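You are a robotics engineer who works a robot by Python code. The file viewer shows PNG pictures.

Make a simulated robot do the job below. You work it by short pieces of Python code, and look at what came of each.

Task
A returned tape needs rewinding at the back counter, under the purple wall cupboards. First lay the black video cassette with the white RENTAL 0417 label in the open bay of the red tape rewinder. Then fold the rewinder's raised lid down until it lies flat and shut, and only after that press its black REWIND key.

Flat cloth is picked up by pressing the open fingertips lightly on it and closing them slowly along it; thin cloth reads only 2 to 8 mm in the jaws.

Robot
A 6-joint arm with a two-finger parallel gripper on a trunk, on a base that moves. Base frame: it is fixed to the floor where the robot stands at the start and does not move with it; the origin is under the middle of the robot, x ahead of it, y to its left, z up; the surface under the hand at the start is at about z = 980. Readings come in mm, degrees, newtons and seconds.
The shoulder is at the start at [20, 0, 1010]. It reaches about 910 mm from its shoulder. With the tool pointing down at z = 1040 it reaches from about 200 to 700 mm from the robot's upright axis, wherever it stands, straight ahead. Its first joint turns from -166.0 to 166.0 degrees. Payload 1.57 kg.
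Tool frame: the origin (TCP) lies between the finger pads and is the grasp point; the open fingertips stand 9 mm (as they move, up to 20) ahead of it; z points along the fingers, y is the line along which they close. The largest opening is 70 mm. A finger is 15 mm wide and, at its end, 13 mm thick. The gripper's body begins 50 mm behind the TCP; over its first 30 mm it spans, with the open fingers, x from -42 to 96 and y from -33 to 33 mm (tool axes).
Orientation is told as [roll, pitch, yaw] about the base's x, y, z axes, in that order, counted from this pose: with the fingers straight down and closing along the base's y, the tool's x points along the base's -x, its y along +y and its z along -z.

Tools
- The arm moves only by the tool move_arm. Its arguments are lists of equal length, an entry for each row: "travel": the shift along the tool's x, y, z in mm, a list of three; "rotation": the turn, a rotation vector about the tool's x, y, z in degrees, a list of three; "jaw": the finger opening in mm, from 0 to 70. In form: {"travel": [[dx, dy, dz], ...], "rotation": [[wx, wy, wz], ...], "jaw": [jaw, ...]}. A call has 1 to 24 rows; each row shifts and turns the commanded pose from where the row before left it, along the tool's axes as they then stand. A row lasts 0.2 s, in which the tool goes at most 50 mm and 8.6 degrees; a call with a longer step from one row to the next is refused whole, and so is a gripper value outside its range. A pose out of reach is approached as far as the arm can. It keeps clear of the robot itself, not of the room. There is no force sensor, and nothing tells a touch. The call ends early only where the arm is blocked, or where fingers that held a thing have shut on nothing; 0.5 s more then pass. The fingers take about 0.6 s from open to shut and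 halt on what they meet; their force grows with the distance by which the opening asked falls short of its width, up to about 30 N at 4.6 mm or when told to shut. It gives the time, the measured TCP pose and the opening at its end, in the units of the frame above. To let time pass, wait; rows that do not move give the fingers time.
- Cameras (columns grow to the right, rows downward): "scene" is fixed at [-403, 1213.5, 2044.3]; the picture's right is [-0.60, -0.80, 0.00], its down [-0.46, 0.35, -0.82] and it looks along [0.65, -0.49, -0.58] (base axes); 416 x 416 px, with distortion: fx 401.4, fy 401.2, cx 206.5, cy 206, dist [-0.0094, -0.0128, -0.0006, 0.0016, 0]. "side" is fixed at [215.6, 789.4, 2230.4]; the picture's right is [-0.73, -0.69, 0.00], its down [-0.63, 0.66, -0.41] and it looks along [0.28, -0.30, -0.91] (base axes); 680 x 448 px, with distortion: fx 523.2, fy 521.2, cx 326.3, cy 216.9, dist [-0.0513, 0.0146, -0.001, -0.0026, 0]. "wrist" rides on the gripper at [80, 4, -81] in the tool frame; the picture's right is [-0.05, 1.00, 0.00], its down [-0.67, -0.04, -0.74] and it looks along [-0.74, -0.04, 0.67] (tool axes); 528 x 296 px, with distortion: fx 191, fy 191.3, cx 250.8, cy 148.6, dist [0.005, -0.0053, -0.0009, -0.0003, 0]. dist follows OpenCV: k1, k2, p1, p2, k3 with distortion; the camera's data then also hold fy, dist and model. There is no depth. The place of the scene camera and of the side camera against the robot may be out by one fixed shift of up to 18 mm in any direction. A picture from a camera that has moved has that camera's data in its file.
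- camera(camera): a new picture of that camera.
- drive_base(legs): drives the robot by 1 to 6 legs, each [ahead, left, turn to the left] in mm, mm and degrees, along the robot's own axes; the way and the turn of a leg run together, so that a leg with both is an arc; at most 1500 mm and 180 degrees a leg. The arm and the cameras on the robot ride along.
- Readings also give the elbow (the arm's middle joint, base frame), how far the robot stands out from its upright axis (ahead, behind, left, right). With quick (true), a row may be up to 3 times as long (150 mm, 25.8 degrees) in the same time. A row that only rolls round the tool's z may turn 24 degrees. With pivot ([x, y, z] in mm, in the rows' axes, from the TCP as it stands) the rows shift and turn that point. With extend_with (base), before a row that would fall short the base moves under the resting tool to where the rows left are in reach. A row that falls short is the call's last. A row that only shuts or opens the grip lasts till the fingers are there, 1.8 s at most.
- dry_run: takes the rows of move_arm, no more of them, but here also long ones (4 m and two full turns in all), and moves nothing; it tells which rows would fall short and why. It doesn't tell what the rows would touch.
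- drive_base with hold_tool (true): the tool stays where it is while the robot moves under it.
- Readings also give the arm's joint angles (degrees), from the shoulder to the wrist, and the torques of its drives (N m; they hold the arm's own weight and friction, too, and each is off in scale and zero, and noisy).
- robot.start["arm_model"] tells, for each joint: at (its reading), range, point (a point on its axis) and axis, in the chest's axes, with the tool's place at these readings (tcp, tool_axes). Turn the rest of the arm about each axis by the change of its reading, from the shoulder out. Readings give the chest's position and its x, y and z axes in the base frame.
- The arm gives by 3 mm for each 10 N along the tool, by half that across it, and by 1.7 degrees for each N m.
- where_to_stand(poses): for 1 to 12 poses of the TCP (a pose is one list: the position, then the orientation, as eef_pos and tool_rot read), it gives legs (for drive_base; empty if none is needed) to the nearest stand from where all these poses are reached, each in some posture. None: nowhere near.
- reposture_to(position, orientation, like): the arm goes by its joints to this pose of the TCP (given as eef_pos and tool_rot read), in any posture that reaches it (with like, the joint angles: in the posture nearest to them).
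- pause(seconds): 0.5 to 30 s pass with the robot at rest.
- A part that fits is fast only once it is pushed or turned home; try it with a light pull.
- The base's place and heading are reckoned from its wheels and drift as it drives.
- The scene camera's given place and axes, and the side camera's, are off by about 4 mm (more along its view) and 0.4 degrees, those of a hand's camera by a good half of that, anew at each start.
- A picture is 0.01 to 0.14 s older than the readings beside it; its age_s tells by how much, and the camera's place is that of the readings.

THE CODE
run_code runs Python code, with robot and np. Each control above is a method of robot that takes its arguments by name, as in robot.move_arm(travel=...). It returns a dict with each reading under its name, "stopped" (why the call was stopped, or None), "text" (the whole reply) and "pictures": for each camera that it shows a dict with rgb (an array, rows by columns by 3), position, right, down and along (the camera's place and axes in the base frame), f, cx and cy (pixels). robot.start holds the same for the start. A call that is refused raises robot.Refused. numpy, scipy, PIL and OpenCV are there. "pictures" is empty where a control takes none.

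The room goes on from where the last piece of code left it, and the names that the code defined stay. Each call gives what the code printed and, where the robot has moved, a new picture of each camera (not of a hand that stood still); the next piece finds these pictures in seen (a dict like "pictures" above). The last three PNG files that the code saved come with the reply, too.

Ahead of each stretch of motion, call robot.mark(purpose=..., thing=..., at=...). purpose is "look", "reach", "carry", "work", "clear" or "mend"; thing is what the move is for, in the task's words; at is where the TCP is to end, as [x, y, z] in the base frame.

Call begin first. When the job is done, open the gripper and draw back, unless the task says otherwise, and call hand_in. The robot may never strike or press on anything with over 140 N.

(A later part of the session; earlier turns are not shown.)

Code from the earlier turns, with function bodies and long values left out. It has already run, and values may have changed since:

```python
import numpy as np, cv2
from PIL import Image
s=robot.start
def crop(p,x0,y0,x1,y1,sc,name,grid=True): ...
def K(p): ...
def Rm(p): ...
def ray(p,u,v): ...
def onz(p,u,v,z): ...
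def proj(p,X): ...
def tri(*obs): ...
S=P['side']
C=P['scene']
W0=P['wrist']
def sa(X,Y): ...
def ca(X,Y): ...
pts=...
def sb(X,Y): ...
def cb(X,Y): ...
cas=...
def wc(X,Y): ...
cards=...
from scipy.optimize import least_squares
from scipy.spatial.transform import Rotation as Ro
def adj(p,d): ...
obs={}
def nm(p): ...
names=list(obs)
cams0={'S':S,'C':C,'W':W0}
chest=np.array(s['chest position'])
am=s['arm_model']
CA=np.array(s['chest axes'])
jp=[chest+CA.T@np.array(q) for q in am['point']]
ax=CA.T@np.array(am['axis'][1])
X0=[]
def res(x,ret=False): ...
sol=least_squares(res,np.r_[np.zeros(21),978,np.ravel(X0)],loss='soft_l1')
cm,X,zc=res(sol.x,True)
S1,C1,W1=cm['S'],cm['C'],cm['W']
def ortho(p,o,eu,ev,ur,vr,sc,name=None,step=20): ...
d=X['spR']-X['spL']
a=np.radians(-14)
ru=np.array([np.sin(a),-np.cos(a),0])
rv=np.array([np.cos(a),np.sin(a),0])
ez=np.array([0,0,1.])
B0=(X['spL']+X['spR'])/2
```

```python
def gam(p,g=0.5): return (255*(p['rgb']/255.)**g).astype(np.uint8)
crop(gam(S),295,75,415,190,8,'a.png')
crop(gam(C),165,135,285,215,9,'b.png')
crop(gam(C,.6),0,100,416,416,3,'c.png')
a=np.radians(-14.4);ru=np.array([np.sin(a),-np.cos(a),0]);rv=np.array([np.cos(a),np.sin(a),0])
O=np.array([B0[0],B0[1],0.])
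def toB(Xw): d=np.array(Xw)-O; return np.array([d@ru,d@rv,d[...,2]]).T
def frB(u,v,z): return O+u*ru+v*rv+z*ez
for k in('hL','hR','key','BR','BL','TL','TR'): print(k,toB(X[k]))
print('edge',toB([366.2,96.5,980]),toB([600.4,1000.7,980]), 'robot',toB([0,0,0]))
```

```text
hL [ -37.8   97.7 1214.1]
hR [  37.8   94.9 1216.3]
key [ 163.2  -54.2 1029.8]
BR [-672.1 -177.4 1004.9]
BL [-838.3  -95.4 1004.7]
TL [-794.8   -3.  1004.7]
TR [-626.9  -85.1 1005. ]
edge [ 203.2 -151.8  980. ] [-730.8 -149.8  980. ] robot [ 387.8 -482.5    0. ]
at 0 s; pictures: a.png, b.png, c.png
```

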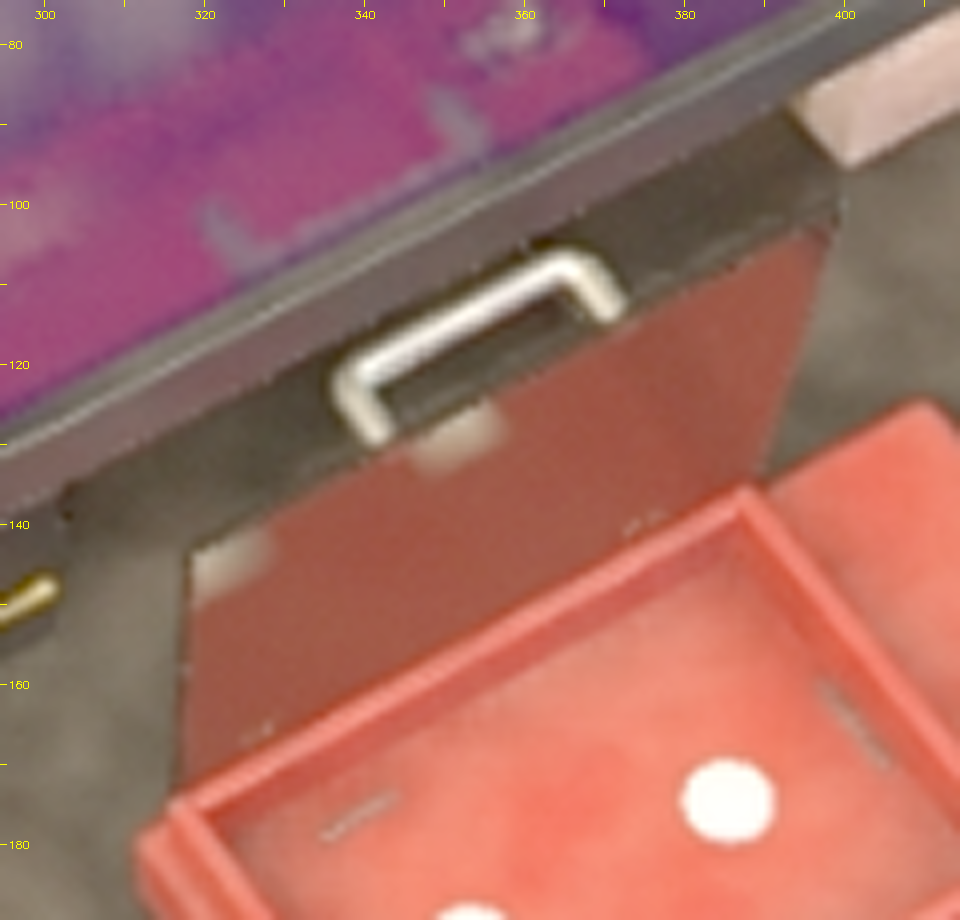

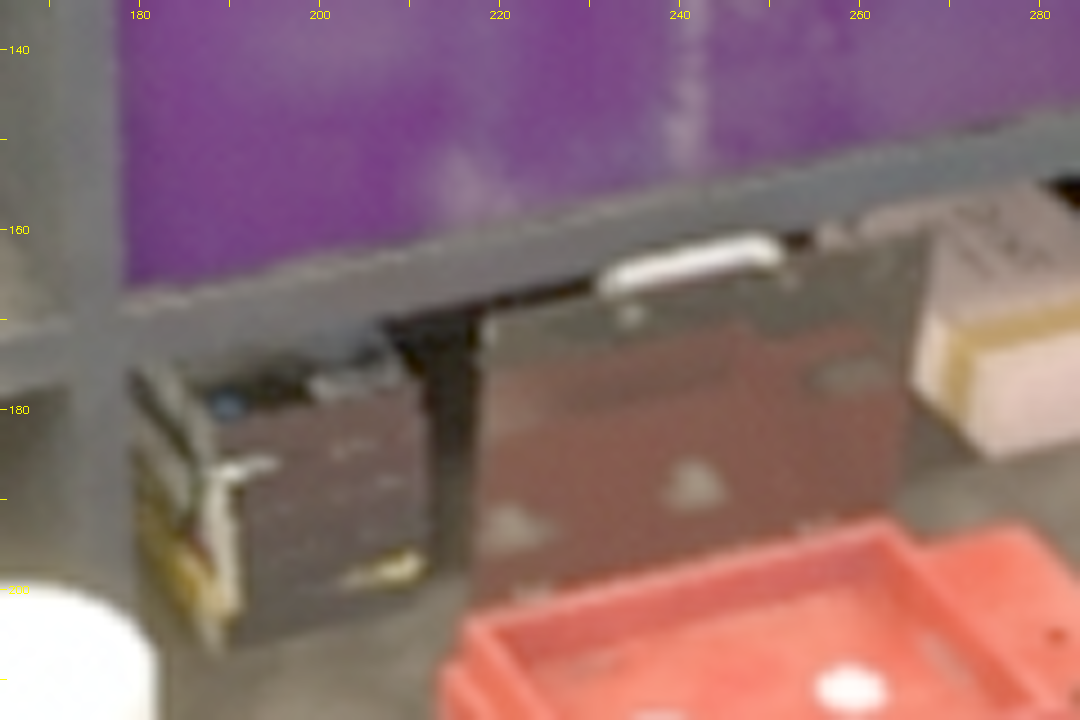

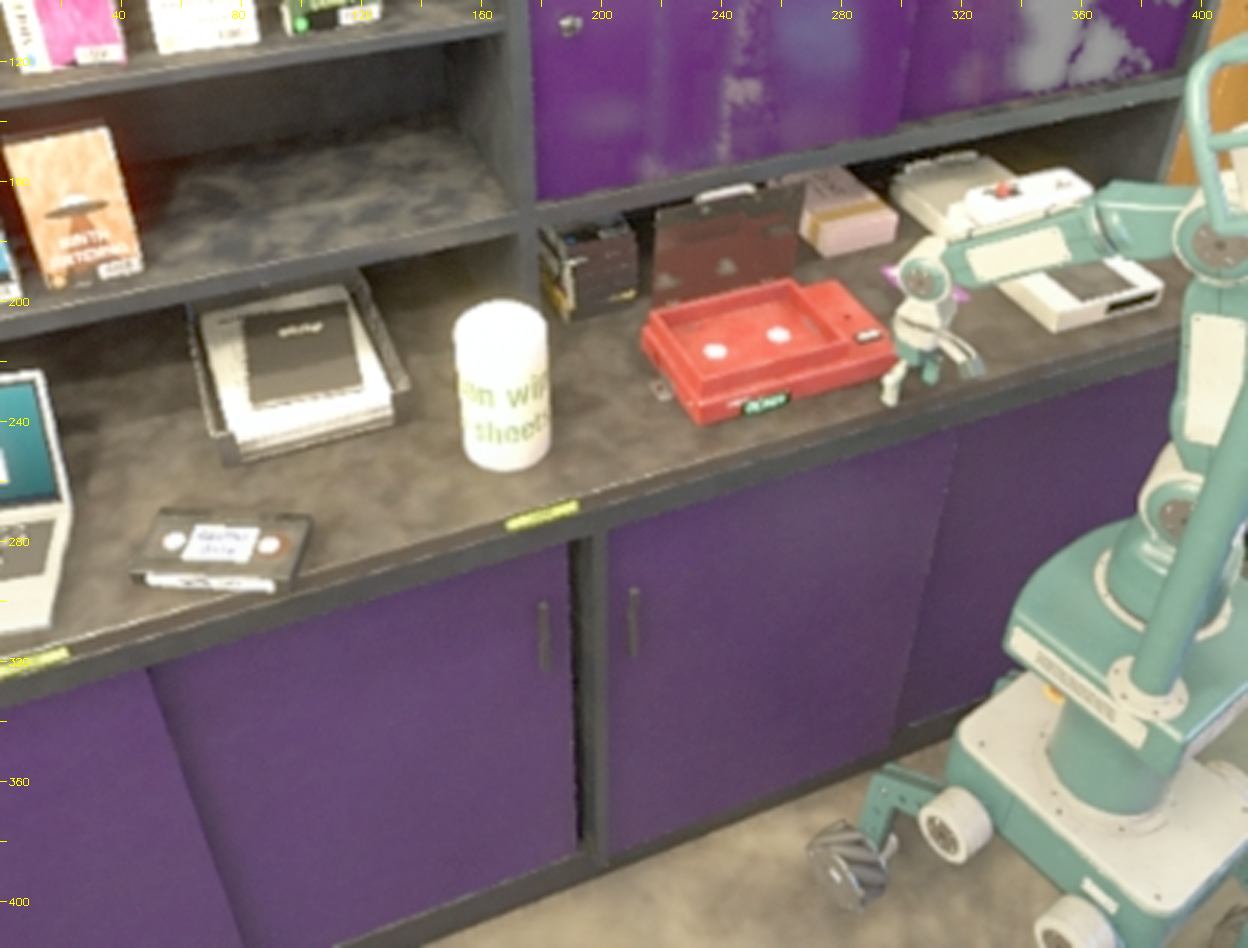

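```python
def s8(X_,Y_): return (S1,295+X_/8-.5,75+Y_/8-.5)
def c9(X_,Y_): return (C1,165+X_/9-.5,135+Y_/9-.5)
def s2(X_,Y_): return (S1,X_/2-.5,Y_/2-.5)
def c3(X_,Y_): return (C1,X_/3-.5,100+Y_/3-.5)
def onpl(p,u,v,pt,n):
    o,d=ray(p,u,v);return o+d*((np.array(pt)-o)@n)/(d@n)
for k,o in {'lidL':(s8(188,550),c9(481,316)),'lidR':(s8(838,213),c9(932,234)),'barL':(s8(347,380),c9(612,277)),'barR':(s8(570,260),c9(765,245)),
 'cupBL':(s2(498,323),c3(537,226)),'cupTL':(s2(495,308),c3(536,207)),'postfoot':(s2(521,416),c3(540,330)),'lock':(s2(506,148),c3(569,24)),
 'jartop':(s2(486,484),c3(501,325)),'shelf':(s2(472,325),c3(516,213)),'shelf2':(s2(416,168),c3(503,5)),'wheel':(s2(832,660),c3(848,868))}.items():
    Xw,e=tri(*o);print(k,toB(Xw),e)
print('lidL',toB(onpl(*s8(188,550),frB(-113,0,0),ru)),toB(onpl(*c9(481,316),frB(-113,0,0),ru)))
print('lidR',toB(onpl(*s8(838,213),frB(113,0,0),ru)),toB(onpl(*c9(932,234),frB(113,0,0),ru)))
print('lid low',toB(onpl(*s8(175,795),frB(-113,0,0),ru)),toB(onpl(*s8(760,480),frB(113,0,0),ru)))
print('post foot',toB(onz(*s2(521,416),980)),toB(onz(*s2(506,424),980)))
print('jar foot',toB(onz(*s2(510,576),980)),toB(onz(*c3(508,470),980)))
print('laptop',toB(onz(*s2(106,866),990)),toB(onz(*s2(78,718),990)))
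# gripper shape from the wrist picture
R0=np.diag([-1.,1,-1])
def Rof(rpy): return Ro.from_euler('xyz',rpy,degrees=True).as_matrix()@R0
def rpyof(R): return Ro.from_matrix(R@R0.T).as_euler('xyz',degrees=True)
Rt=Rof(s['tool_rot']);pt=np.array(s['eef_pos'])
for k,(u,v,x) in {'knR':(357,161,9),'knL':(153,170,9),'knRout':(372,167,7.5),'tipR_in':(318,112,7.5),'tipR_out':(337,116,7.5),'tipL_in':(188,118,7.5),'tipL_out':(168,122,7.5),'padRend':(332,157,7.5),'padLend':(168,165,7.5),'pivR':(302,220,9),'pivL':(200,221,9),'tipRfar':(309,132,-7.5)}.items():
    print(k,Rt.T@(onpl(W1,u,v,pt+Rt[:,0]*x,Rt[:,0])-pt))
```

```text
lidL [-115.1   64.  1231.2] [1.6, 1.6]
lidR [ 109.9   64.5 1224.3] [0.4, 0.4]
barL [ -39.1   95.  1217.5] [1.1, 1.1]
barR [  39.2   96.1 1216.8] [1.2, 1.2]
cupBL [-262.8  118.2 1210.5] [0.2, 0.2]
cupTL [-261.5  121.  1237.6] [0.9, 0.9]
postfoot [-281.3   65.1 1081.7] [1.0, 1.0]
lock [-214.8  111.5 1484.6] [0.4, 0.4]
jartop [-363.7  -31.2 1176.9] [0.7, 0.7]
shelf [-292.2  114.2 1239.1] [0.1, 0.1]
shelf2 [-299.   102.1 1523.7] [1.0, 1.0]
wheel [ 122.  -284.8   52.1] [2.6, 2.6]
lidL [-113.    64.3 1229.7] [-113.    72.4 1226. ]
lidR [ 113.    67.1 1219.3] [ 113.    70.  1220.7]
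lid low [-113.    77.3 1068.3] [ 113.    78.  1062.7]
post foot [-267.2  112.9  980. ] [-289.5  113.2  980. ]
jar foot [-385.6  -70.5  980. ] [-378.6  -73.5  980. ]
laptop [-929.7 -128.7  990. ] [-899.4   43.3  990. ]
knR [  9.   47.5 -27.1]
knL [  9.  -46.7 -28.5]
knRout [  7.5  53.8 -29.7]
tipR_in [ 7.5 39.3 11.4]
tipR_out [ 7.5 49.1  7. ]
tipL_in [  7.5 -39.3  11. ]
tipL_out [  7.5 -50.8   8. ]
padRend [  7.5  37.9 -23.1]
padLend [  7.5 -41.2 -24.7]
pivR [  9.   18.1 -53.5]
pivL [  9. -20. -53.]
tipRfar [-7.5 36.3 10.2]
at 0 s; pictures: none, as the robot has not moved
```

```python
print('mast foot',tri(s2(1132,668),c3(1155,690)))
for uv in((680,447),(500,447),(300,447),(180,447),(680,300)): print('floor side',uv,toB(onz(S1,*uv,0)))
for uv in((415,415),(300,415),(150,415)): print('floor scene',uv,toB(onz(C1,*uv,0)))
q0=np.array(am['at']);AP=np.array(am['point']);AX=np.array(am['axis']);TA=np.array(am['tool_axes']).T;TP=np.array(am['tcp']);RG=np.array(am['range'])
def fk(q,allp=False):
    R=np.eye(3);t=np.zeros(3);ps=[]
    for i in range(7):
        ps.append(R@AP[i]+t)
        if i==2: continue
        Ri=Ro.from_rotvec(AX[i]/np.linalg.norm(AX[i])*np.radians(q[i]-q0[i])).as_matrix()
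        t=R@(AP[i]-Ri@AP[i])+t;R=R@Ri
    if allp: return R@TP+t,R@TA,ps
    return R@TP+t,R@TA
idx=[0,1,3,4,5,6]
def ik(p,R,qs,ch,CR=np.eye(3)):
    pc=CR.T@(p-ch);Rc=CR.T@R
    def f(x):
        q=np.zeros(7);q[idx]=x;pp,RR=fk(q)
        return np.r_[pp-pc,200*Ro.from_matrix(RR@Rc.T).as_rotvec()]
    r=least_squares(f,np.array(qs,float)[idx],method='lm');q=np.zeros(7);q[idx]=r.x
    return q,np.linalg.norm(r.fun)
def rot(axis,deg): return Ro.from_rotvec(np.array(axis)*np.radians(deg)).as_matrix()
RH=np.array([ru,-ez,rv]).T   # tool level, pointing into the counter, camera on the right
print(np.linalg.det(RH))
def Rtool(skew,pitch): return rot(ru,-pitch)@rot(ez,skew)@RH
seq=[('pre',(-680,-240,1040),0,0),('pick',(-680,-172,992),0,0),('lift',(-670,-175,1060),3,0),('t1',(-540,-170,1200),15,0),('t2',(-430,-160,1235),22,0),('t2b',(-370,-160,1235),26,0),('t3',(-300,-150,1235),26,0),('t3b',(-220,-145,1235),26,0),('t4',(-130,-135,1230),26,2),('t5',(0,-100,1190),26,12),('above',(80,-55,1130),26,24),('place',(80,-28,1078),26,25),('rel',(80,-15,1065),26,65),('up',(80,-20,1200),20,60),('lid0',(80,60,1250),15,55),('lid1',(80,62,1220),15,55),('lid2',(80,-35,1180),15,55),('lid3',(80,-85,1070),15,60),('key',(167,-60,1050),15,72)]
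for st in((-150,-570),(-200,-570),(-200,-600),(-250,-560)):
    ch=frB(st[0],st[1],1008.5);q=np.array([-60,40,0,90,80,-70,-140.]);print(st)
    for n,pb,sk,pi in seq:
        q,e=ik(frB(*pb),Rtool(sk,pi),q,ch)
        if n=='pre':
            if q[5]>0: q[5]*=-1;q[4]+=180;q[6]+=180
            q=(q+180)%360-180
        print(' ',n,q,round(e,1))
```

```text
mast foot (array([-65.9, 146. , 830.1]), [1.2, 1.2])
floor side (680, 447) [  755.2 -1243.5     0. ]
floor side (500, 447) [ 145.5 -842.3    0. ]
floor side (300, 447) [-518.5 -416.6    0. ]
floor side (180, 447) [-918.7 -166.8   -0. ]
floor side (680, 300) [1212.9 -817.8    0. ]
floor scene (415, 415) [ 688.7 -643.2    0. ]
floor scene (300, 415) [ 150.5 -416.3   -0. ]
floor scene (150, 415) [-550.4 -127.2    0. ]
0.9999999999999999
(-150, -570)
  pre [ -62.7   39.5    0.    95.4   80.9  -80.9 -134.4] 0.0
  pick [ -55.9   46.7    0.    90.9   75.2  -76.9 -130.7] 0.0
  lift [ -55.5   37.4    0.    95.2   73.9  -73.2 -135. ] 0.0
  t1 [ -45.3    5.3    0.   118.4   60.8  -53.8 -136.6] 0.0
  t2 [ -29.4  -11.7    0.   130.2   40.   -35.3 -124.4] 0.0
  t2b [ -16.8  -18.5    0.   135.8   11.2  -27.7 -100. ] 0.0
  t3 [ -0.9 -21.9   0.  138.3 -23.1 -28.3 -69.5] 0.0
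  t3b [ 18.6 -22.4   0.  138.6 -52.9 -39.1 -44.4] 0.0
  t4 [ 38.1 -16.8   0.  134.2 -70.5 -53.9 -32.4] 0.0
  t5 [ 54.4   0.4   0.  119.6 -87.9 -64.3 -22.9] 0.0
  above [  57.5   16.     0.   104.3 -100.6  -63.6  -13.1] 0.0
  place [ 55.2  22.4   0.  103.5 -97.6 -60.6 -18.2] 0.0
  rel [  48.8   29.6    0.    80.1 -142.3  -70.3   36.6] 0.0
  up [  48.5   22.6    0.    69.3 -146.   -77.    45.9] 0.0
  lid0 [  43.6   35.     0.    42.2 -149.8  -80.1   56.8] 0.0
  lid1 [  43.5   33.1    0.    50.2 -149.1  -74.7   53.7] 0.0
  lid2 [  49.    16.4    0.    82.  -144.5  -65.    40. ] 0.0
  lid3 [  51.5   14.9    0.   100.7 -142.9  -55.4   29.7] 0.0
  key [  54.8   30.9    0.    77.2 -155.5  -70.    39.1] 0.0
(-200, -570)
  pre [ -61.5   33.7    0.   106.4   79.1  -81.  -129.1] 0.0
  pick [ -54.1   41.4    0.   102.    72.4  -77.3 -124.7] 0.0
  lift [ -53.5   31.7    0.   105.8   71.   -73.3 -129.7] 0.0
  t1 [ -41.2   -0.9    0.   125.7   56.4  -51.4 -133.3] 0.0
  t2 [ -21.5  -17.1    0.   134.8   28.2  -30.6 -114.8] 0.0
  t2b [ -6.3 -22.5   0.  138.7 -11.9 -26.7 -79.4] 0.0
  t3 [ 11.2 -23.3   0.  139.3 -43.9 -34.  -51.4] 0.0
  t3b [ 30.4 -20.8   0.  137.5 -63.6 -48.4 -36.9] 0.0
  t4 [ 47.1 -12.7   0.  130.9 -75.8 -61.8 -30.4] 0.0
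  t5 [ 59.8   5.4   0.  113.6 -91.  -69.  -21.9] 0.0
  above [  61.7   21.1    0.    96.8 -103.4  -67.7  -11.4] 0.0
  place [  59.4   27.1    0.    96.  -101.1  -64.5  -15.8] 0.0
  rel [  52.8   34.7    0.    71.7 -143.3  -75.2   35.5] 0.0
  up [  52.7   28.4    0.    60.4 -145.7  -82.    44.2] 0.0
  lid0 [  47.8   45.7    0.    22.9 -148.7  -89.5   57.8] 0.0
  lid1 [  47.7   40.6    0.    37.4 -148.3  -81.4   52.9] 0.0
  lid2 [  53.4   21.6    0.    74.7 -144.1  -69.4   37.5] 0.0
  lid3 [  56.1   19.6    0.    93.9 -143.4  -59.5   27.2] 0.0
  key [  58.4   36.9    0.    67.3 -156.   -75.    37.4] 0.0
(-200, -600)
  pre [ -58.1   34.7    0.   104.6   76.6  -78.7 -129.4] 0.0
  pick [ -51.    42.7    0.    99.3   70.2  -75.1 -125.5] 0.0
  lift [ -50.3   33.2    0.   103.2   68.8  -70.9 -130.1] 0.0
  t1 [ -37.3    1.7    0.   122.7   52.9  -48.6 -131.2] 0.0
  t2 [ -18.   -12.9    0.   131.3   21.2  -30.  -108.6] 0.0
  t2b [ -4.  -17.4   0.  134.9 -16.2 -28.5 -75.7] 0.0
  t3 [ 11.6 -17.9   0.  135.4 -43.  -35.3 -52.8] 0.0
  t3b [ 28.7 -15.7   0.  133.5 -61.2 -47.5 -39.3] 0.0
  t4 [ 44.2  -8.5   0.  127.1 -73.8 -59.4 -31.6] 0.0
  t5 [ 56.9   8.6   0.  109.7 -89.9 -66.5 -21. ] 0.0
  above [  59.2   24.2    0.    92.1 -103.2  -66.    -9.2] 0.0
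  place [  57.1   30.2    0.    90.9 -101.   -63.   -13.2] 0.0
  rel [  51.1   39.2    0.    64.1 -143.6  -76.7   38.8] 0.0
  up [  50.9   33.7    0.    51.8 -146.2  -83.7   47.5] 0.0
  lid0 [  46.3   52.1    0.    12.  -149.1  -90.    61.2] 13.1
  lid1 [  46.2   54.2    0.    12.  -149.3  -90.1   60.2] 3.0
  lid2 [  51.5   25.9    0.    68.2 -145.   -70.    40.6] 0.0
  lid3 [  53.9   23.1    0.    88.7 -144.1  -59.7   30.2] 0.0
  key [  56.5   41.3    0.    59.7 -156.4  -77.1   40.5] 0.0
(-250, -560)
  pre [ -61.1   28.1    0.   116.9   78.1  -81.8 -124.1] 0.0
  pick [ -52.9   36.4    0.   112.7   70.3  -78.5 -119. ] 0.0
  lift [ -52.3   26.     0.   116.1   68.7  -74.2 -125. ] 0.0
  t1 [ -37.4   -8.1    0.   133.    52.6  -48.9 -130.7] 0.0
  t2 [ -12.8  -23.4    0.   139.3   11.8  -26.4 -100.7] 0.0
  t2b [  5.5 -26.7   0.  141.5 -36.4 -29.7 -57.5] 0.0
  t3 [ 24.  -24.7   0.  140.2 -59.1 -42.8 -39.3] 0.0
  t3b [ 42.  -19.1   0.  136.2 -71.5 -58.1 -32.5] 0.0
  t4 [ 55.9  -9.1   0.  127.6 -80.5 -69.4 -29. ] 0.0
  t5 [ 65.4   9.9   0.  108.  -94.  -74.  -20.9] 0.0
  above [  66.1   25.8    0.    89.6 -105.9  -72.2   -9.9] 0.0
  place [  63.8   31.4    0.    88.9 -104.2  -68.7  -13.7] 0.0
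  rel [  57.    39.4    0.    63.8 -144.   -80.3   34.2] 0.0
  up [  57.1   34.     0.    51.4 -145.3  -87.3   42.5] 0.0
  lid0 [  52.1   51.9    0.    12.  -146.8  -93.5   56.9] 10.5
  lid1 [  52.    54.     0.    12.  -147.1  -93.6   55.8] 0.3
  lid2 [  58.1   26.3    0.    67.6 -143.7  -74.1   35. ] 0.0
  lid3 [  60.9   23.9    0.    87.6 -144.   -63.8   24.5] 0.0
  key [  62.3   42.8    0.    57.  -156.5  -80.5   35.7] 0.0
at 0 s; pictures: none, as the robot has not moved
```

```python
ST=(-150,-570);ch=frB(*ST,1008.5);print('stand',ch)
qpre,e=ik(frB(-680,-255,1060),Rtool(0,0),[-62,39,0,95,81,-81,-134],ch);print(qpre)
for lift in ((-30,0,60),(-60,10,70),(-80,30,80)):
    qa,e=ik(pt+lift,Rt,q0,chest);print(lift,qa)
    pa=fk(qa)[0];pb=fk(qpre)[0]
    for t in np.linspace(0,1,11):
        p,R,ps=fk(qa+(qpre-qa)*t,True);dd=(pb-pa)/np.linalg.norm(pb-pa)
        print('  ',round(t,1),toB(p+ch),'cam',toB(p+ch+R@[88,4,-88]),'wr',toB(ps[5]+ch),round(np.linalg.norm(np.cross(p-pa,dd))))
```

```text
stand [  49.   542.6 1008.5]
[ -64.3   37.1    0.    95.8   82.3  -81.7 -136.6]
(-30, 0, 60) [-19.1  -3.8   0.  120.2  -0.1  63.8  19.3]
   0.0 [-347.2 -258.6 1057.9] cam [-329.6 -344.7 1146. ] wr [-347.7 -258.3 1249. ] 0
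   0.1 [-426.5 -235.9 1052.3] cam [-368.7 -323.1 1119.9] wr [-383.8 -257.1 1237.4] 23
   0.2 [-501.1 -218.4 1055.7] cam [-415.6 -300.1 1094.6] wr [-421.  -260.1 1224.1] 39
   0.3 [-566.7 -204.6 1064.7] cam [-466.2 -277.5 1074. ] wr [-458.5 -267.7 1209. ] 52
   0.4 [-620.6 -194.1 1075.8] cam [-514.4 -257.2 1059.9] wr [-495.9 -280.  1192.3] 64
   0.5 [-661.1 -187.  1085.2] cam [-554.2 -241.7 1052. ] wr [-532.4 -296.9 1174. ] 73
   0.6 [-687.8 -184.3 1090.5] cam [-581.7 -234.3 1048.7] wr [-567.4 -318.5 1154.1] 77
   0.7 [-701.4 -188.  1090. ] cam [-595.7 -238.5 1048. ] wr [-600.3 -344.4 1132.6] 73
   0.8 [-703.3 -199.9 1083.9] cam [-598.6 -257.6 1049. ] wr [-630.4 -374.6 1109.8] 60
   0.9 [-695.3 -221.8 1073.1] cam [-595.3 -292.8 1051.6] wr [-657.2 -408.7 1085.6] 36
   1.0 [-680. -255. 1060.] cam [-592. -343. 1056.] wr [-680.1 -446.1 1060. ] 0
(-60, 10, 70) [-22.5  -8.2   0.  122.9  -0.1  65.5  22.7]
   0.0 [-349.5 -290.1 1067.9] cam [-331.8 -376.3 1156. ] wr [-349.9 -289.9 1259. ] 0
   0.1 [-428.9 -267.6 1063.2] cam [-370.2 -353.5 1131.5] wr [-384.9 -286.1 1248.2] 14
   0.2 [-503.7 -249.2 1067. ] cam [-416.8 -329.1 1106.6] wr [-421.  -286.4 1235.3] 25
   0.3 [-569.6 -233.5 1076.2] cam [-467.6 -304.4 1085.6] wr [-457.8 -291.  1220.2] 36
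   0.4 [-623.6 -220.  1086.9] cam [-516.4 -281.2 1070.5] wr [-494.6 -300.1 1203. ] 48
   0.5 [-664.  -209.  1095.6] cam [-556.7 -261.9 1061.2] wr [-530.8 -313.8 1183.8] 59
   0.6 [-690.6 -201.9 1099.5] cam [-584.3 -250.1 1056.1] wr [-565.7 -332.  1162.6] 65
   0.7 [-703.8 -200.7 1097.2] cam [-597.9 -249.7 1053.6] wr [-598.8 -354.6 1139.6] 64
   0.8 [-704.9 -207.9 1088.8] cam [-600.  -264.4 1052.7] wr [-629.2 -381.4 1114.7] 53
   0.9 [-696.2 -225.5 1075.6] cam [-595.8 -295.8 1053.4] wr [-656.5 -412.  1088.2] 32
   1.0 [-680. -255. 1060.] cam [-592. -343. 1056.] wr [-680.1 -446.1 1060. ] 0
(-80, 30, 80) [-27.2 -10.3   0.  123.2  -0.1  67.3  27.4]
   0.0 [-363.9 -314.5 1077.9] cam [-346.2 -400.6 1166. ] wr [-364.3 -314.2 1269. ] 0
   0.1 [-443.5 -295.1 1073.1] cam [-383.7 -379.4 1142.5] wr [-397.9 -309.9 1258.1] 4
   0.2 [-518.1 -278.5 1076.7] cam [-429.5 -355.9 1117.4] wr [-432.5 -309.3 1244.8] 10
   0.3 [-583.5 -262.9 1085.5] cam [-479.8 -331.1 1095.3] wr [-467.6 -312.6 1229.1] 23
   0.4 [-636.7 -247.8 1095.6] cam [-528.2 -306.5 1078.7] wr [-502.7 -319.9 1211.2] 37
   0.5 [-676.  -233.6 1103.4] cam [-568.  -284.3 1067.6] wr [-537.2 -331.4 1191.1] 48
   0.6 [-700.9 -222.1 1106. ] cam [-594.4 -268.3 1060.8] wr [-570.4 -346.9 1168.8] 55
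   0.7 [-711.9 -215.9 1102.2] cam [-605.9 -262.9 1056.7] wr [-601.9 -366.4 1144.4] 55
   0.8 [-710.5 -217.8 1092.1] cam [-605.2 -272.6 1054.4] wr [-631.  -389.6 1118.1] 46
   0.9 [-698.9 -230.2 1077.2] cam [-598.1 -299.6 1054.1] wr [-657.3 -416.3 1089.9] 28
   1.0 [-680. -255. 1060.] cam [-592. -343. 1056.] wr [-680.1 -446.1 1060. ] 0
at 0 s; pictures: none, as the robot has not moved
```

```python
from scipy.spatial.transform import Slerp
last=s;log=[]
def pose(r=None):
    r=r or last;return np.array(r['eef_pos'],float),Rof(r['tool_rot'])
def rec(r):
    global last;last=r;log.append(r)
    print('t',r['t'],'stopped',r['stopped'],'B',toB(r['eef_pos']),'rot',r['tool_rot'],'w',r['gripper_width'],'q',r['joint angles'],'tq',r['joint torques']);return r
def rows(poses,start=None):
    p,R=start or pose();T=[];Wr=[];J=[]
    for p2,R2,j in poses:
        T.append((R.T@(p2-p)).tolist());Wr.append(np.degrees(Ro.from_matrix(R.T@R2).as_rotvec()).tolist());J.append(float(j));p,R=p2,R2
    return dict(travel=T,rotation=Wr,jaw=J)
def line(p1,R1,j1,p2,R2,j2,n,ease=True):
    out=[];w=Ro.from_matrix(R1.T@R2).as_rotvec()
    for i in range(1,n+1):
        t=i/n
        if ease: t=.5*t+.5*(3*t*t-2*t**3)
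        out.append((p1+(p2-p1)*t,R1@Ro.from_rotvec(w*t).as_matrix(),j1+(j2-j1)*t))
    return out
robot.mark(purpose='reach',thing='black video cassette RENTAL 0417',at=frB(-680,-172,992).tolist())
p,R=pose()
rec(robot.move_arm(**rows(line(p,R,70,p+[-30,5,60],R,70,3))))
r=rec(robot.drive_base(legs=[[50,543,0]]));print(r['text'])
```

```text
t 1.7 stopped None B [ 184.4 -171.2 1060. ] rot [-0.1, 0.1, -0.1] w 69.7 q [-19.7, -3.9, 0.0, 119.6, 0.0, 64.4, 19.7] tq [0.37, -8.74, -0.3, -7.92, 0.04, 0.11, -0.13]
t 5.5 stopped None B [-355.4 -257.3 1060. ] rot [-0.2, 0.3, 0.3] w 69.7 q [-19.8, -3.8, 0.0, 119.6, -0.1, 64.4, 19.8] tq [-0.06, -8.2, -0.29, -8.26, -0.01, 0.03, -0.11]
t: 5.5
eef_pos: [402.9, 663.8, 1060.0]
tool_rot: [-0.2, 0.3, 0.3]
gripper_width: 69.7
joint angles: [-19.8, -3.8, 0.0, 119.6, -0.1, 64.4, 19.8]
joint torques: [-0.06, -8.2, -0.29, -8.26, -0.01, 0.03, -0.11]
elbow: [83.3, 545.5, 1372.9]
robot x, y, heading: [54.1, 543.4, 0.4]
stands out: [405.0, 371.0, 336.0, 335.0]
chest position: [53.4, 543.3, 1008.6]
chest axes: [[1.0, 0.0042, -0.0007], [-0.0042, 1.0, -0.001], [0.0007, 0.001, 1.0]]
at 5 s; pictures: scene, wrist, side
```

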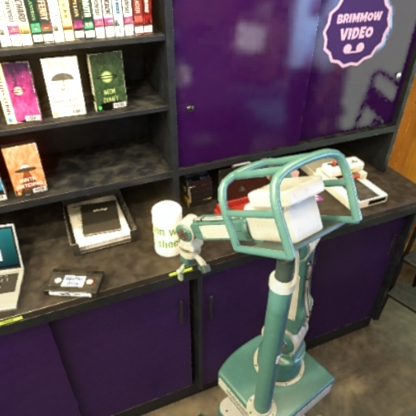

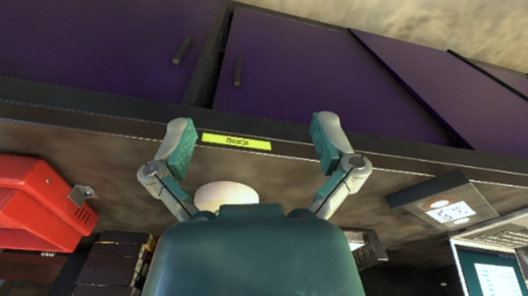

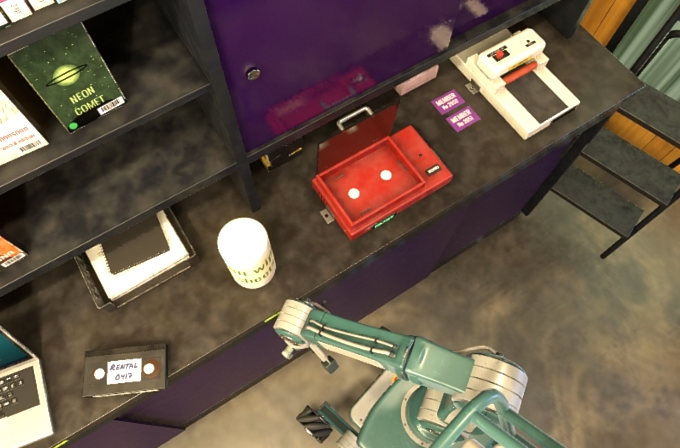

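```python
V1={k:dict(v) for k,v in seen.items()};r1=last
def overlay(p,segs,box,sc,name,g=0.7):
    x0,y0,x1,y1=box
    crop(gam(p,g),x0,y0,x1,y1,sc,name);im=np.array(Image.open(name))
    for sg in segs:
        sg=np.array(sg,float).reshape(-1,3)
        if len(sg)>1: sg=np.vstack([np.linspace(a,b,25) for a,b in zip(sg[:-1],sg[1:])])
        c=(sg-p['position'])@Rm(p).T;ok=(c[:,2]>3)&(np.abs(c[:,0])<1.7*c[:,2])&(np.abs(c[:,1])<1.2*c[:,2])
        if not ok.any(): continue
        uv=(proj(p,sg[ok])-[x0,y0]+.5)*sc
        for u,v in uv: cv2.circle(im,(int(u),int(v)),1 if len(sg)>1 else 3,(0,255,255),-1)
    Image.fromarray(im).save(name)
top=[X[k] for k in('TL','TR','BR','BL','TL')];bot=[x-25*ez for x in top]
lab=[X[k] for k in('labTL','labTR','labBR','labBL','labTL')]
edge=[frB(u,-151+(-u-260)*0.002,980) for u in range(-1100,400,100)]
def rect(u0,u1,v0,v1,z): return [frB(u0,v0,z),frB(u1,v0,z),frB(u1,v1,z),frB(u0,v1,z),frB(u0,v0,z)]
segs=[top,bot,lab,edge,[X['hubL']],[X['hubR']],[X['screw']],rect(-113,113,-84,83,1054),rect(-120,198,-95,92,980)]
overlay(V1['wrist'],segs,(360,140,528,260),6,'a.png')
overlay(V1['wrist'],segs,(0,100,180,296),5,'b.png')
crop(V1['side'],255,285,355,385,9,'c.png')
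```

```text
at 5 s; pictures: a.png, b.png, c.png
```

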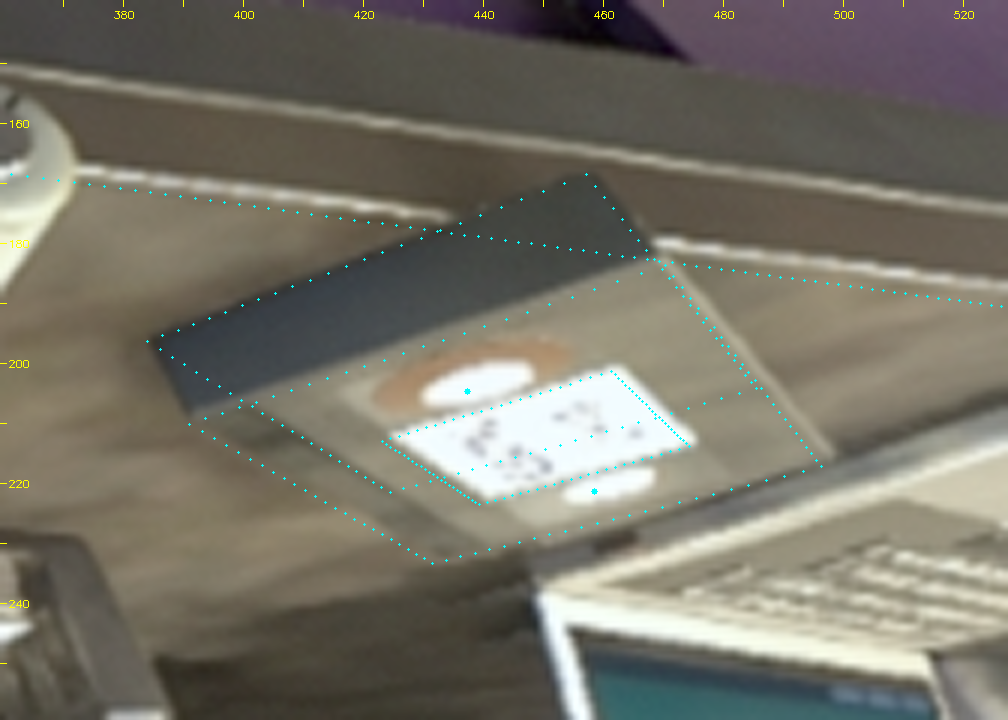

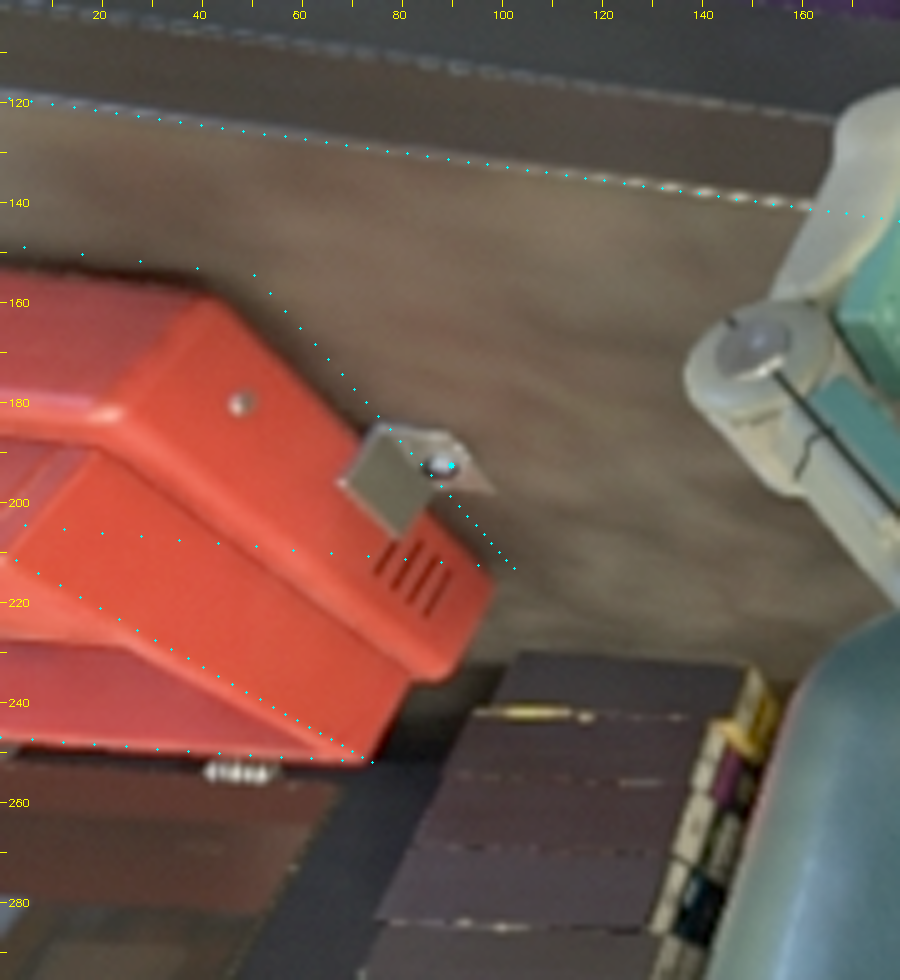

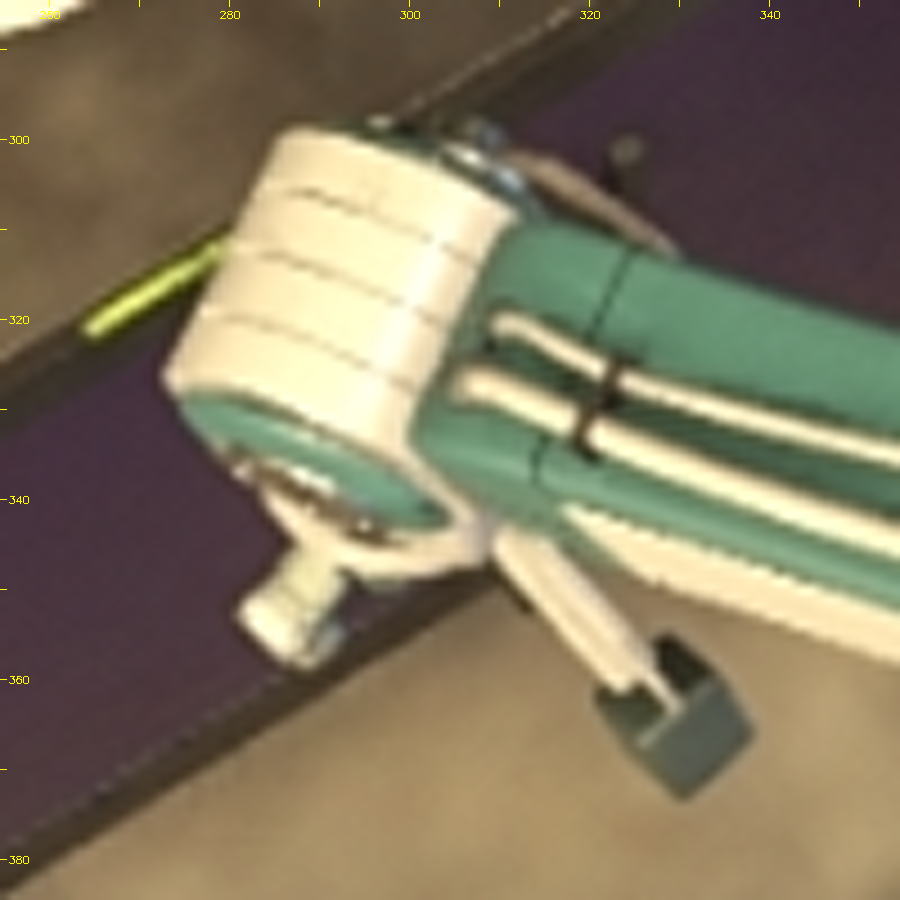

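```python
ch=np.array(last['chest position']);CR=np.array(last['chest axes']).T
tp=frB(-680,-250,1040);qpre,e=ik(tp,Rtool(0,0),qpre,ch,CR);print(qpre,e,rpyof(Rtool(0,0)))
robot.mark(purpose='reach',thing='black video cassette RENTAL 0417',at=frB(-680,-174,992).tolist())
r=rec(robot.reposture_to(position=tp.tolist(),orientation=rpyof(Rtool(0,0)).tolist(),like=qpre.tolist()))
print(np.round(pose()[1],3).tolist())
```

```text
[ -63.9   38.8    0.    96.6   81.8  -82.  -134.1] 2.6397242376244427e-13 [-90.   -0.   75.6]
t 10.4 stopped None B [-679.1 -249.5 1039.6] rot [-89.8, 0.1, 75.7] w 69.7 q [-63.8, 38.1, 0.0, 97.4, 81.8, -81.7, -133.8] tq [0.81, -20.19, -0.08, -7.09, -0.93, -0.9, -0.19]
[[-0.247, -0.004, 0.969], [-0.969, -0.001, -0.247], [0.002, -1.0, -0.003]]
at 10 s; pictures: scene, wrist, side
```

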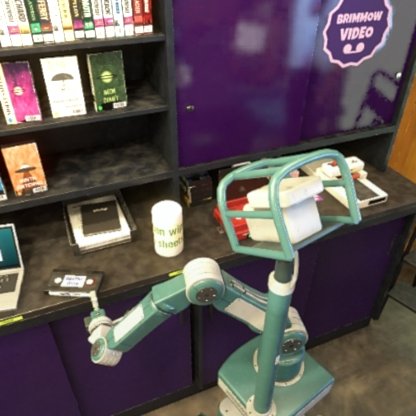

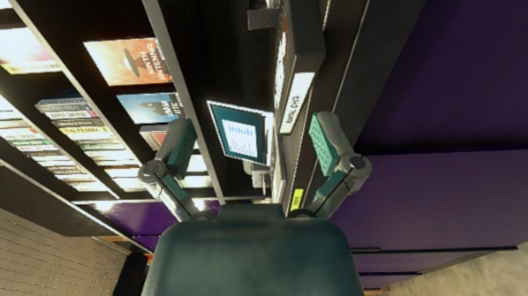

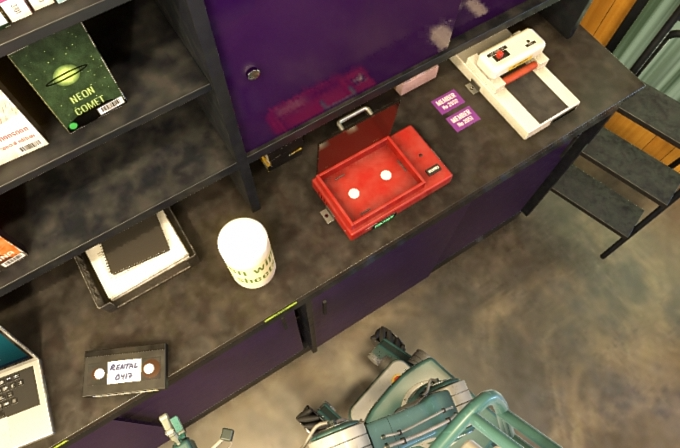

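```python
V2={k:dict(v) for k,v in seen.items()};r2=last
overlay(V2['wrist'],segs,(260,0,380,150),7,'a.png',.55)
crop(gam(V2['wrist'],.5),260,0,380,150,7,'b.png')
crop(gam(V1['wrist'],.6),370,150,510,240,8,'c.png')
```

```text
at 10 s; pictures: a.png, b.png, c.png
```

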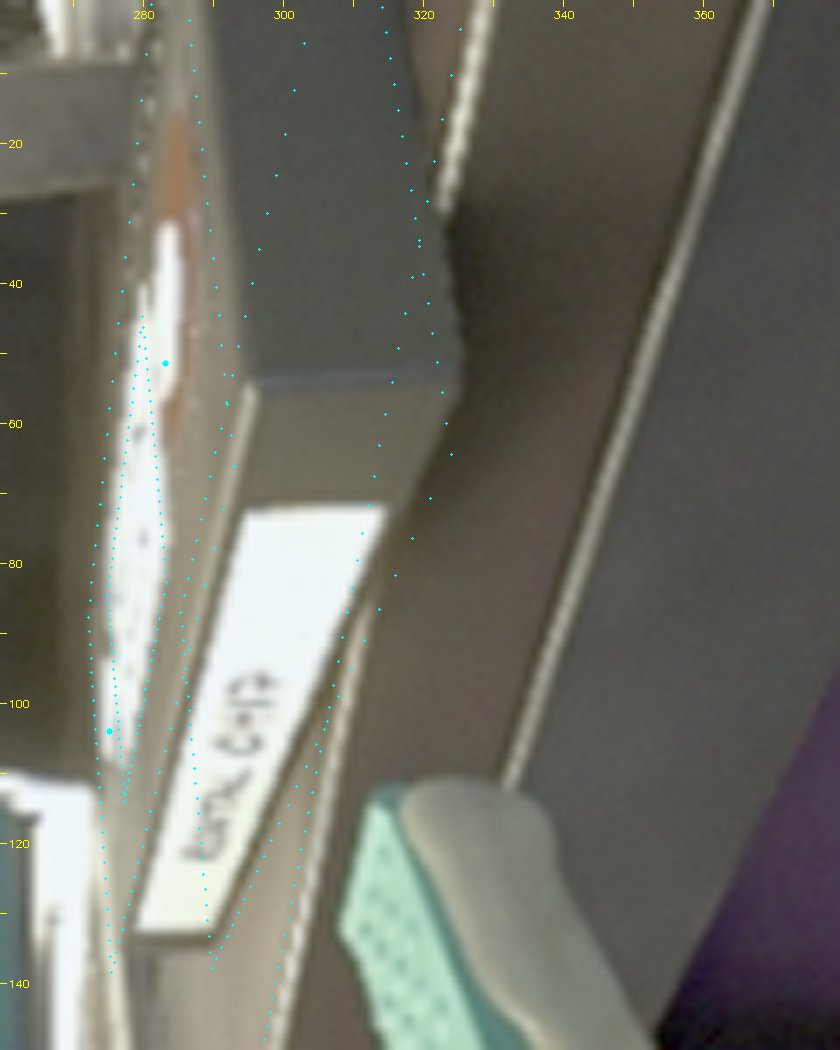

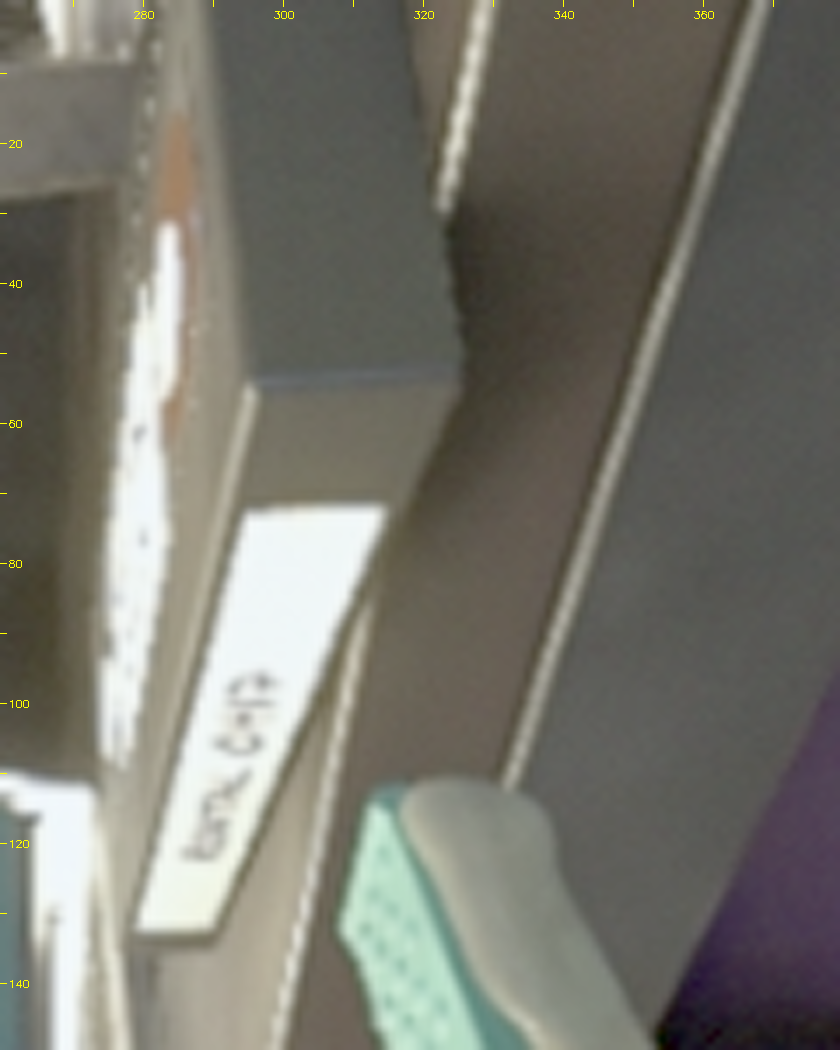

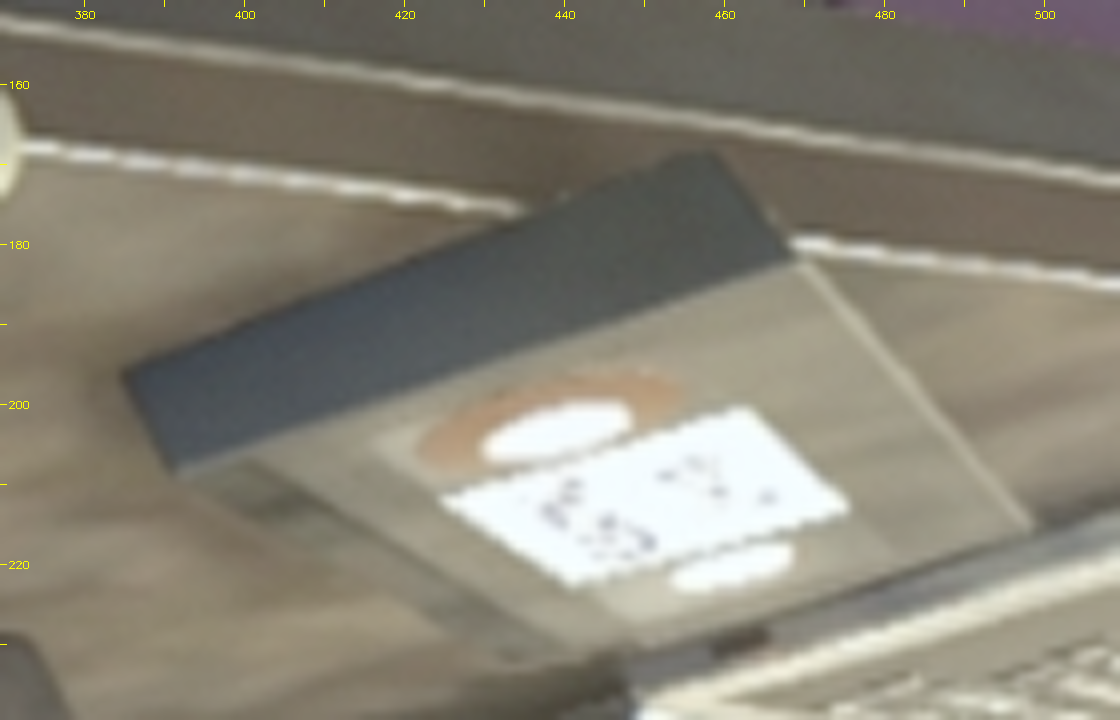

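```python
def wadj(p,r,d):
    pp,R=pose(r);return adj(p,np.r_[R@d[:3],R@d[3:]])
def a7(X_,Y_): return (260+X_/7-.5,Y_/7-.5)
def a8(X_,Y_): return (370+X_/8-.5,150+Y_/8-.5)
def ridge(p,pts_,axis,hw=3):
    g=p['rgb'].astype(float).mean(2);out=[]
    for u,v in pts_:
        u=int(round(u));v=int(round(v))
        if axis=='v':
            w=g[v-hw:v+hw+1,u-2:u+3].mean(1);w=np.clip(w-max(w[0],w[-1]),0,None);out.append((u,v+(w@np.arange(-hw,hw+1))/w.sum()))
        else:
            w=g[v-2:v+3,u-hw:u+hw+1].mean(0);w=np.clip(w-max(w[0],w[-1]),0,None);out.append((u+(w@np.arange(-hw,hw+1))/w.sum(),v))
    return out
e1=ridge(V1['wrist'],[(20,121),(80,130),(140,138),(290,157),(380,168),(420,173),(480,181),(520,186)],'v')
e1b=ridge(V1['wrist'],[(80,112),(140,120),(380,153),(440,161),(500,170)],'v')
e2=ridge(V2['wrist'],[a7(478,30),a7(450,180),a7(345,690),a7(315,850),a7(285,1020)],'u')
e2b=ridge(V2['wrist'],[a7(745,35),a7(660,310),a7(590,530),a7(525,740)],'u')
e0=ridge(W0,[(20,65.5),(220,99),(400,127),(500,143.5)],'v')
print(np.array(e1),np.array(e1b))
cp=[(1,(-.5,.5,24.5),a8(795,260)),(1,(-.5,.5,.5),a8(712,147)),(1,(-.5,102.5,.5),a8(121,373)),(1,(-.5,102.5,24.5),a8(172,476)),(1,(-186.5,.5,24.5),a8(1033,527)),
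(1,(-93.5+56.5,47,25),a8(558,431)),(1,(-93.5-56.5,47,25),a8(732,568)),
(2,(-.5,.5,24.5),a7(252,386)),(2,(-.5,.5,.5),a7(463,371)),(2,(-186.5,.5,.5),a7(218,945)),(2,(-186.5,.5,24.5),a7(127,950))]
fing=[((357,161),(153,170)),((372,167),(137,174)),((325,174),(182,178))]
def res2(x):
    d=x[:6];cu,cvv,yw,z,v0,sl,th,hv=x[6:14]
    cam={1:wadj(V1['wrist'],r1,d),2:wadj(V2['wrist'],r2,d)}
    r=list(d[:3]/1.8)+list(d[3:]/.25)+[(z-980)/2,(yw+26.1)/.7,sl/.01]
    Rc=rot(ez,yw)@np.array([ru,rv,ez]).T
    for c,q,uv in cp:
        q=np.array(q,float)
        if q[1]==47: q[1]=hv
        r+=list((proj(cam[c],frB(cu,cvv,z)+Rc@q)[0]-uv)/.7)
    for c,es,dz in((1,e1,-.5),(2,e2,-.5),(1,e1b,-th),(2,e2b,-th)):
        A=frB(-680,v0+.5,z+dz);D=ru+sl*rv
        for uv in es:
            o,dd=ray(cam[c],*uv);n=np.cross(A-o,D);n/=np.linalg.norm(n);r.append(n@dd*191/.5)
    pp,R=pose(r1)
    a_,b_=[R.T@(onpl(cam[1],*uv,pp+R[:,0]*9,R[:,0])-pp) for uv in fing[0]]
    r+=[(a_[1]+b_[1])/2/.4,(a_[2]-b_[2])/1.]
    return np.array(r)
so=least_squares(res2,np.r_[np.zeros(6),-672,-177,-26,980,-151,0,30,47],loss='soft_l1')
print(so.cost,np.round(so.x,3).tolist());print(np.round(np.sqrt(np.diag(np.linalg.inv(so.jac.T@so.jac))),2).tolist());print(res2(so.x))
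dW=so.x[:6]
```

```text
[[ 20.  121.4]
 [ 80.  130.1]
 [140.  138. ]
 [290.  157.3]
 [380.  169. ]
 [420.  173.8]
 [480.  181.6]
 [520.  186.7]] [[ 80.  111. ]
 [140.  120.1]
 [380.  154. ]
 [440.  162.3]
 [500.  170.7]]
7.572910734697139 [-2.906, -1.184, 0.135, 0.015, -0.099, 0.301, -667.439, -175.13, -25.596, 980.289, -151.036, 0.004, 30.905, 46.834]
[1.64, 0.55, 1.22, 0.16, 0.21, 0.2, 2.23, 2.22, 0.36, 0.79, 1.97, 0.0, 0.56, 0.86]
[-1.6 -0.7  0.1  0.1 -0.4  1.2  0.1  0.7  0.4  1.5  0.7 -1.8  0.  -0.5
 -0.2  0.   0.4  0.   0.9 -0.2 -0.3 -0.  -0.7  0.2  0.   0.9  0.4  0.3
  0.1 -1.  -0.1  0.8 -0.3 -0.4 -0.1 -0.2  0.2 -0.  -0.1  0.8  0.6  0.1
 -0.1 -0.9  0.4 -0.5 -0.2  0.1  0.1  0.2  0.  -0.  -0.2 -0.1  0.7]
at 10 s; pictures: none, as the robot has not moved
```

```python
from scipy.interpolate import CubicSpline,PchipInterpolator
p,R=pose();Rg=Rtool(0,0)
r=rec(robot.move_arm(**rows(line(p,R,66,frB(-675,-203,992.8),Rg,40,5))))
```

```text
t 12.6 stopped None B [-674.5 -204.   993. ] rot [-90.1, 0.1, 75.5] w 39.4 q [-58.9, 44.0, 0.0, 95.8, 77.2, -79.6, -128.9] tq [0.44, -22.16, -0.31, -6.51, -0.93, -1.11, -0.12]
at 13 s; pictures: scene, wrist, side
```

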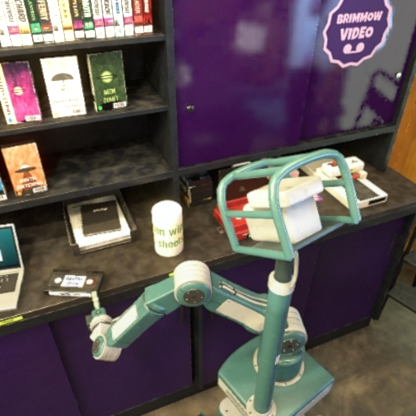

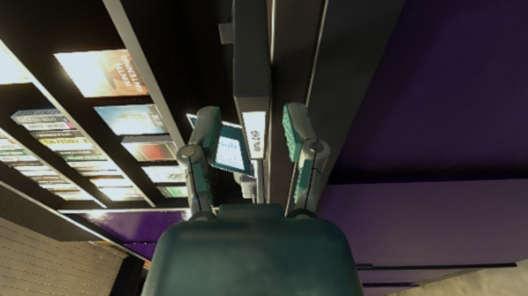

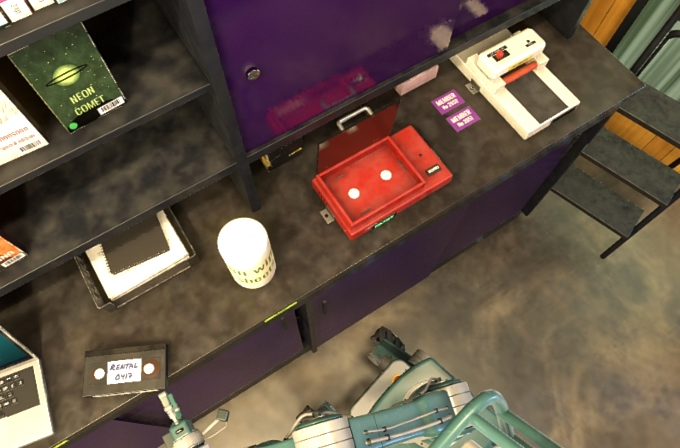

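```python
V3={k:dict(v) for k,v in seen.items()};r3=last
def casegs(o,Rc):
    c=[(0,0),(0,103),(-187,103),(-187,0),(0,0)]
    return [[o+Rc@[a,b,h] for a,b in c] for h in(0,25)]+[[o+Rc@[a,b,0],o+Rc@[a,b,25]] for a,b in c[:4]]
def ztip(w): return -26.4+np.sqrt(46.4**2-(w/2-5)**2)
def fsegs(r):
    pp,R=pose(r);w=r['gripper_width'];zt=ztip(w)
    return [[pp+R@[x,sg*w/2,z] for x,z in((7.5,zt-30),(7.5,zt),(-7.5,zt),(-7.5,zt-30))] for sg in(1,-1)]
RB=np.array([ru,rv,ez]).T
co=frB(so.x[6],so.x[7],so.x[9]);cR=rot(ez,so.x[8])@RB
edge=[frB(u,-151+.004*(u+680),980.3) for u in range(-1100,-300,50)]
overlay(wadj(V3['wrist'],r3,dW),casegs(co,cR)+[edge]+fsegs(r3),(190,30,330,170),7,'a.png',.55)
crop(gam(V3['wrist'],.55),190,30,330,170,7,'b.png')
overlay(adj(V3['side'],np.r_[sol.x[3:6]+sol.x[:3],sol.x[6:9]]),casegs(co,cR)+[edge]+fsegs(r3),(130,360,210,440),11,'c.png')
```

```text
at 13 s; pictures: a.png, b.png, c.png
```

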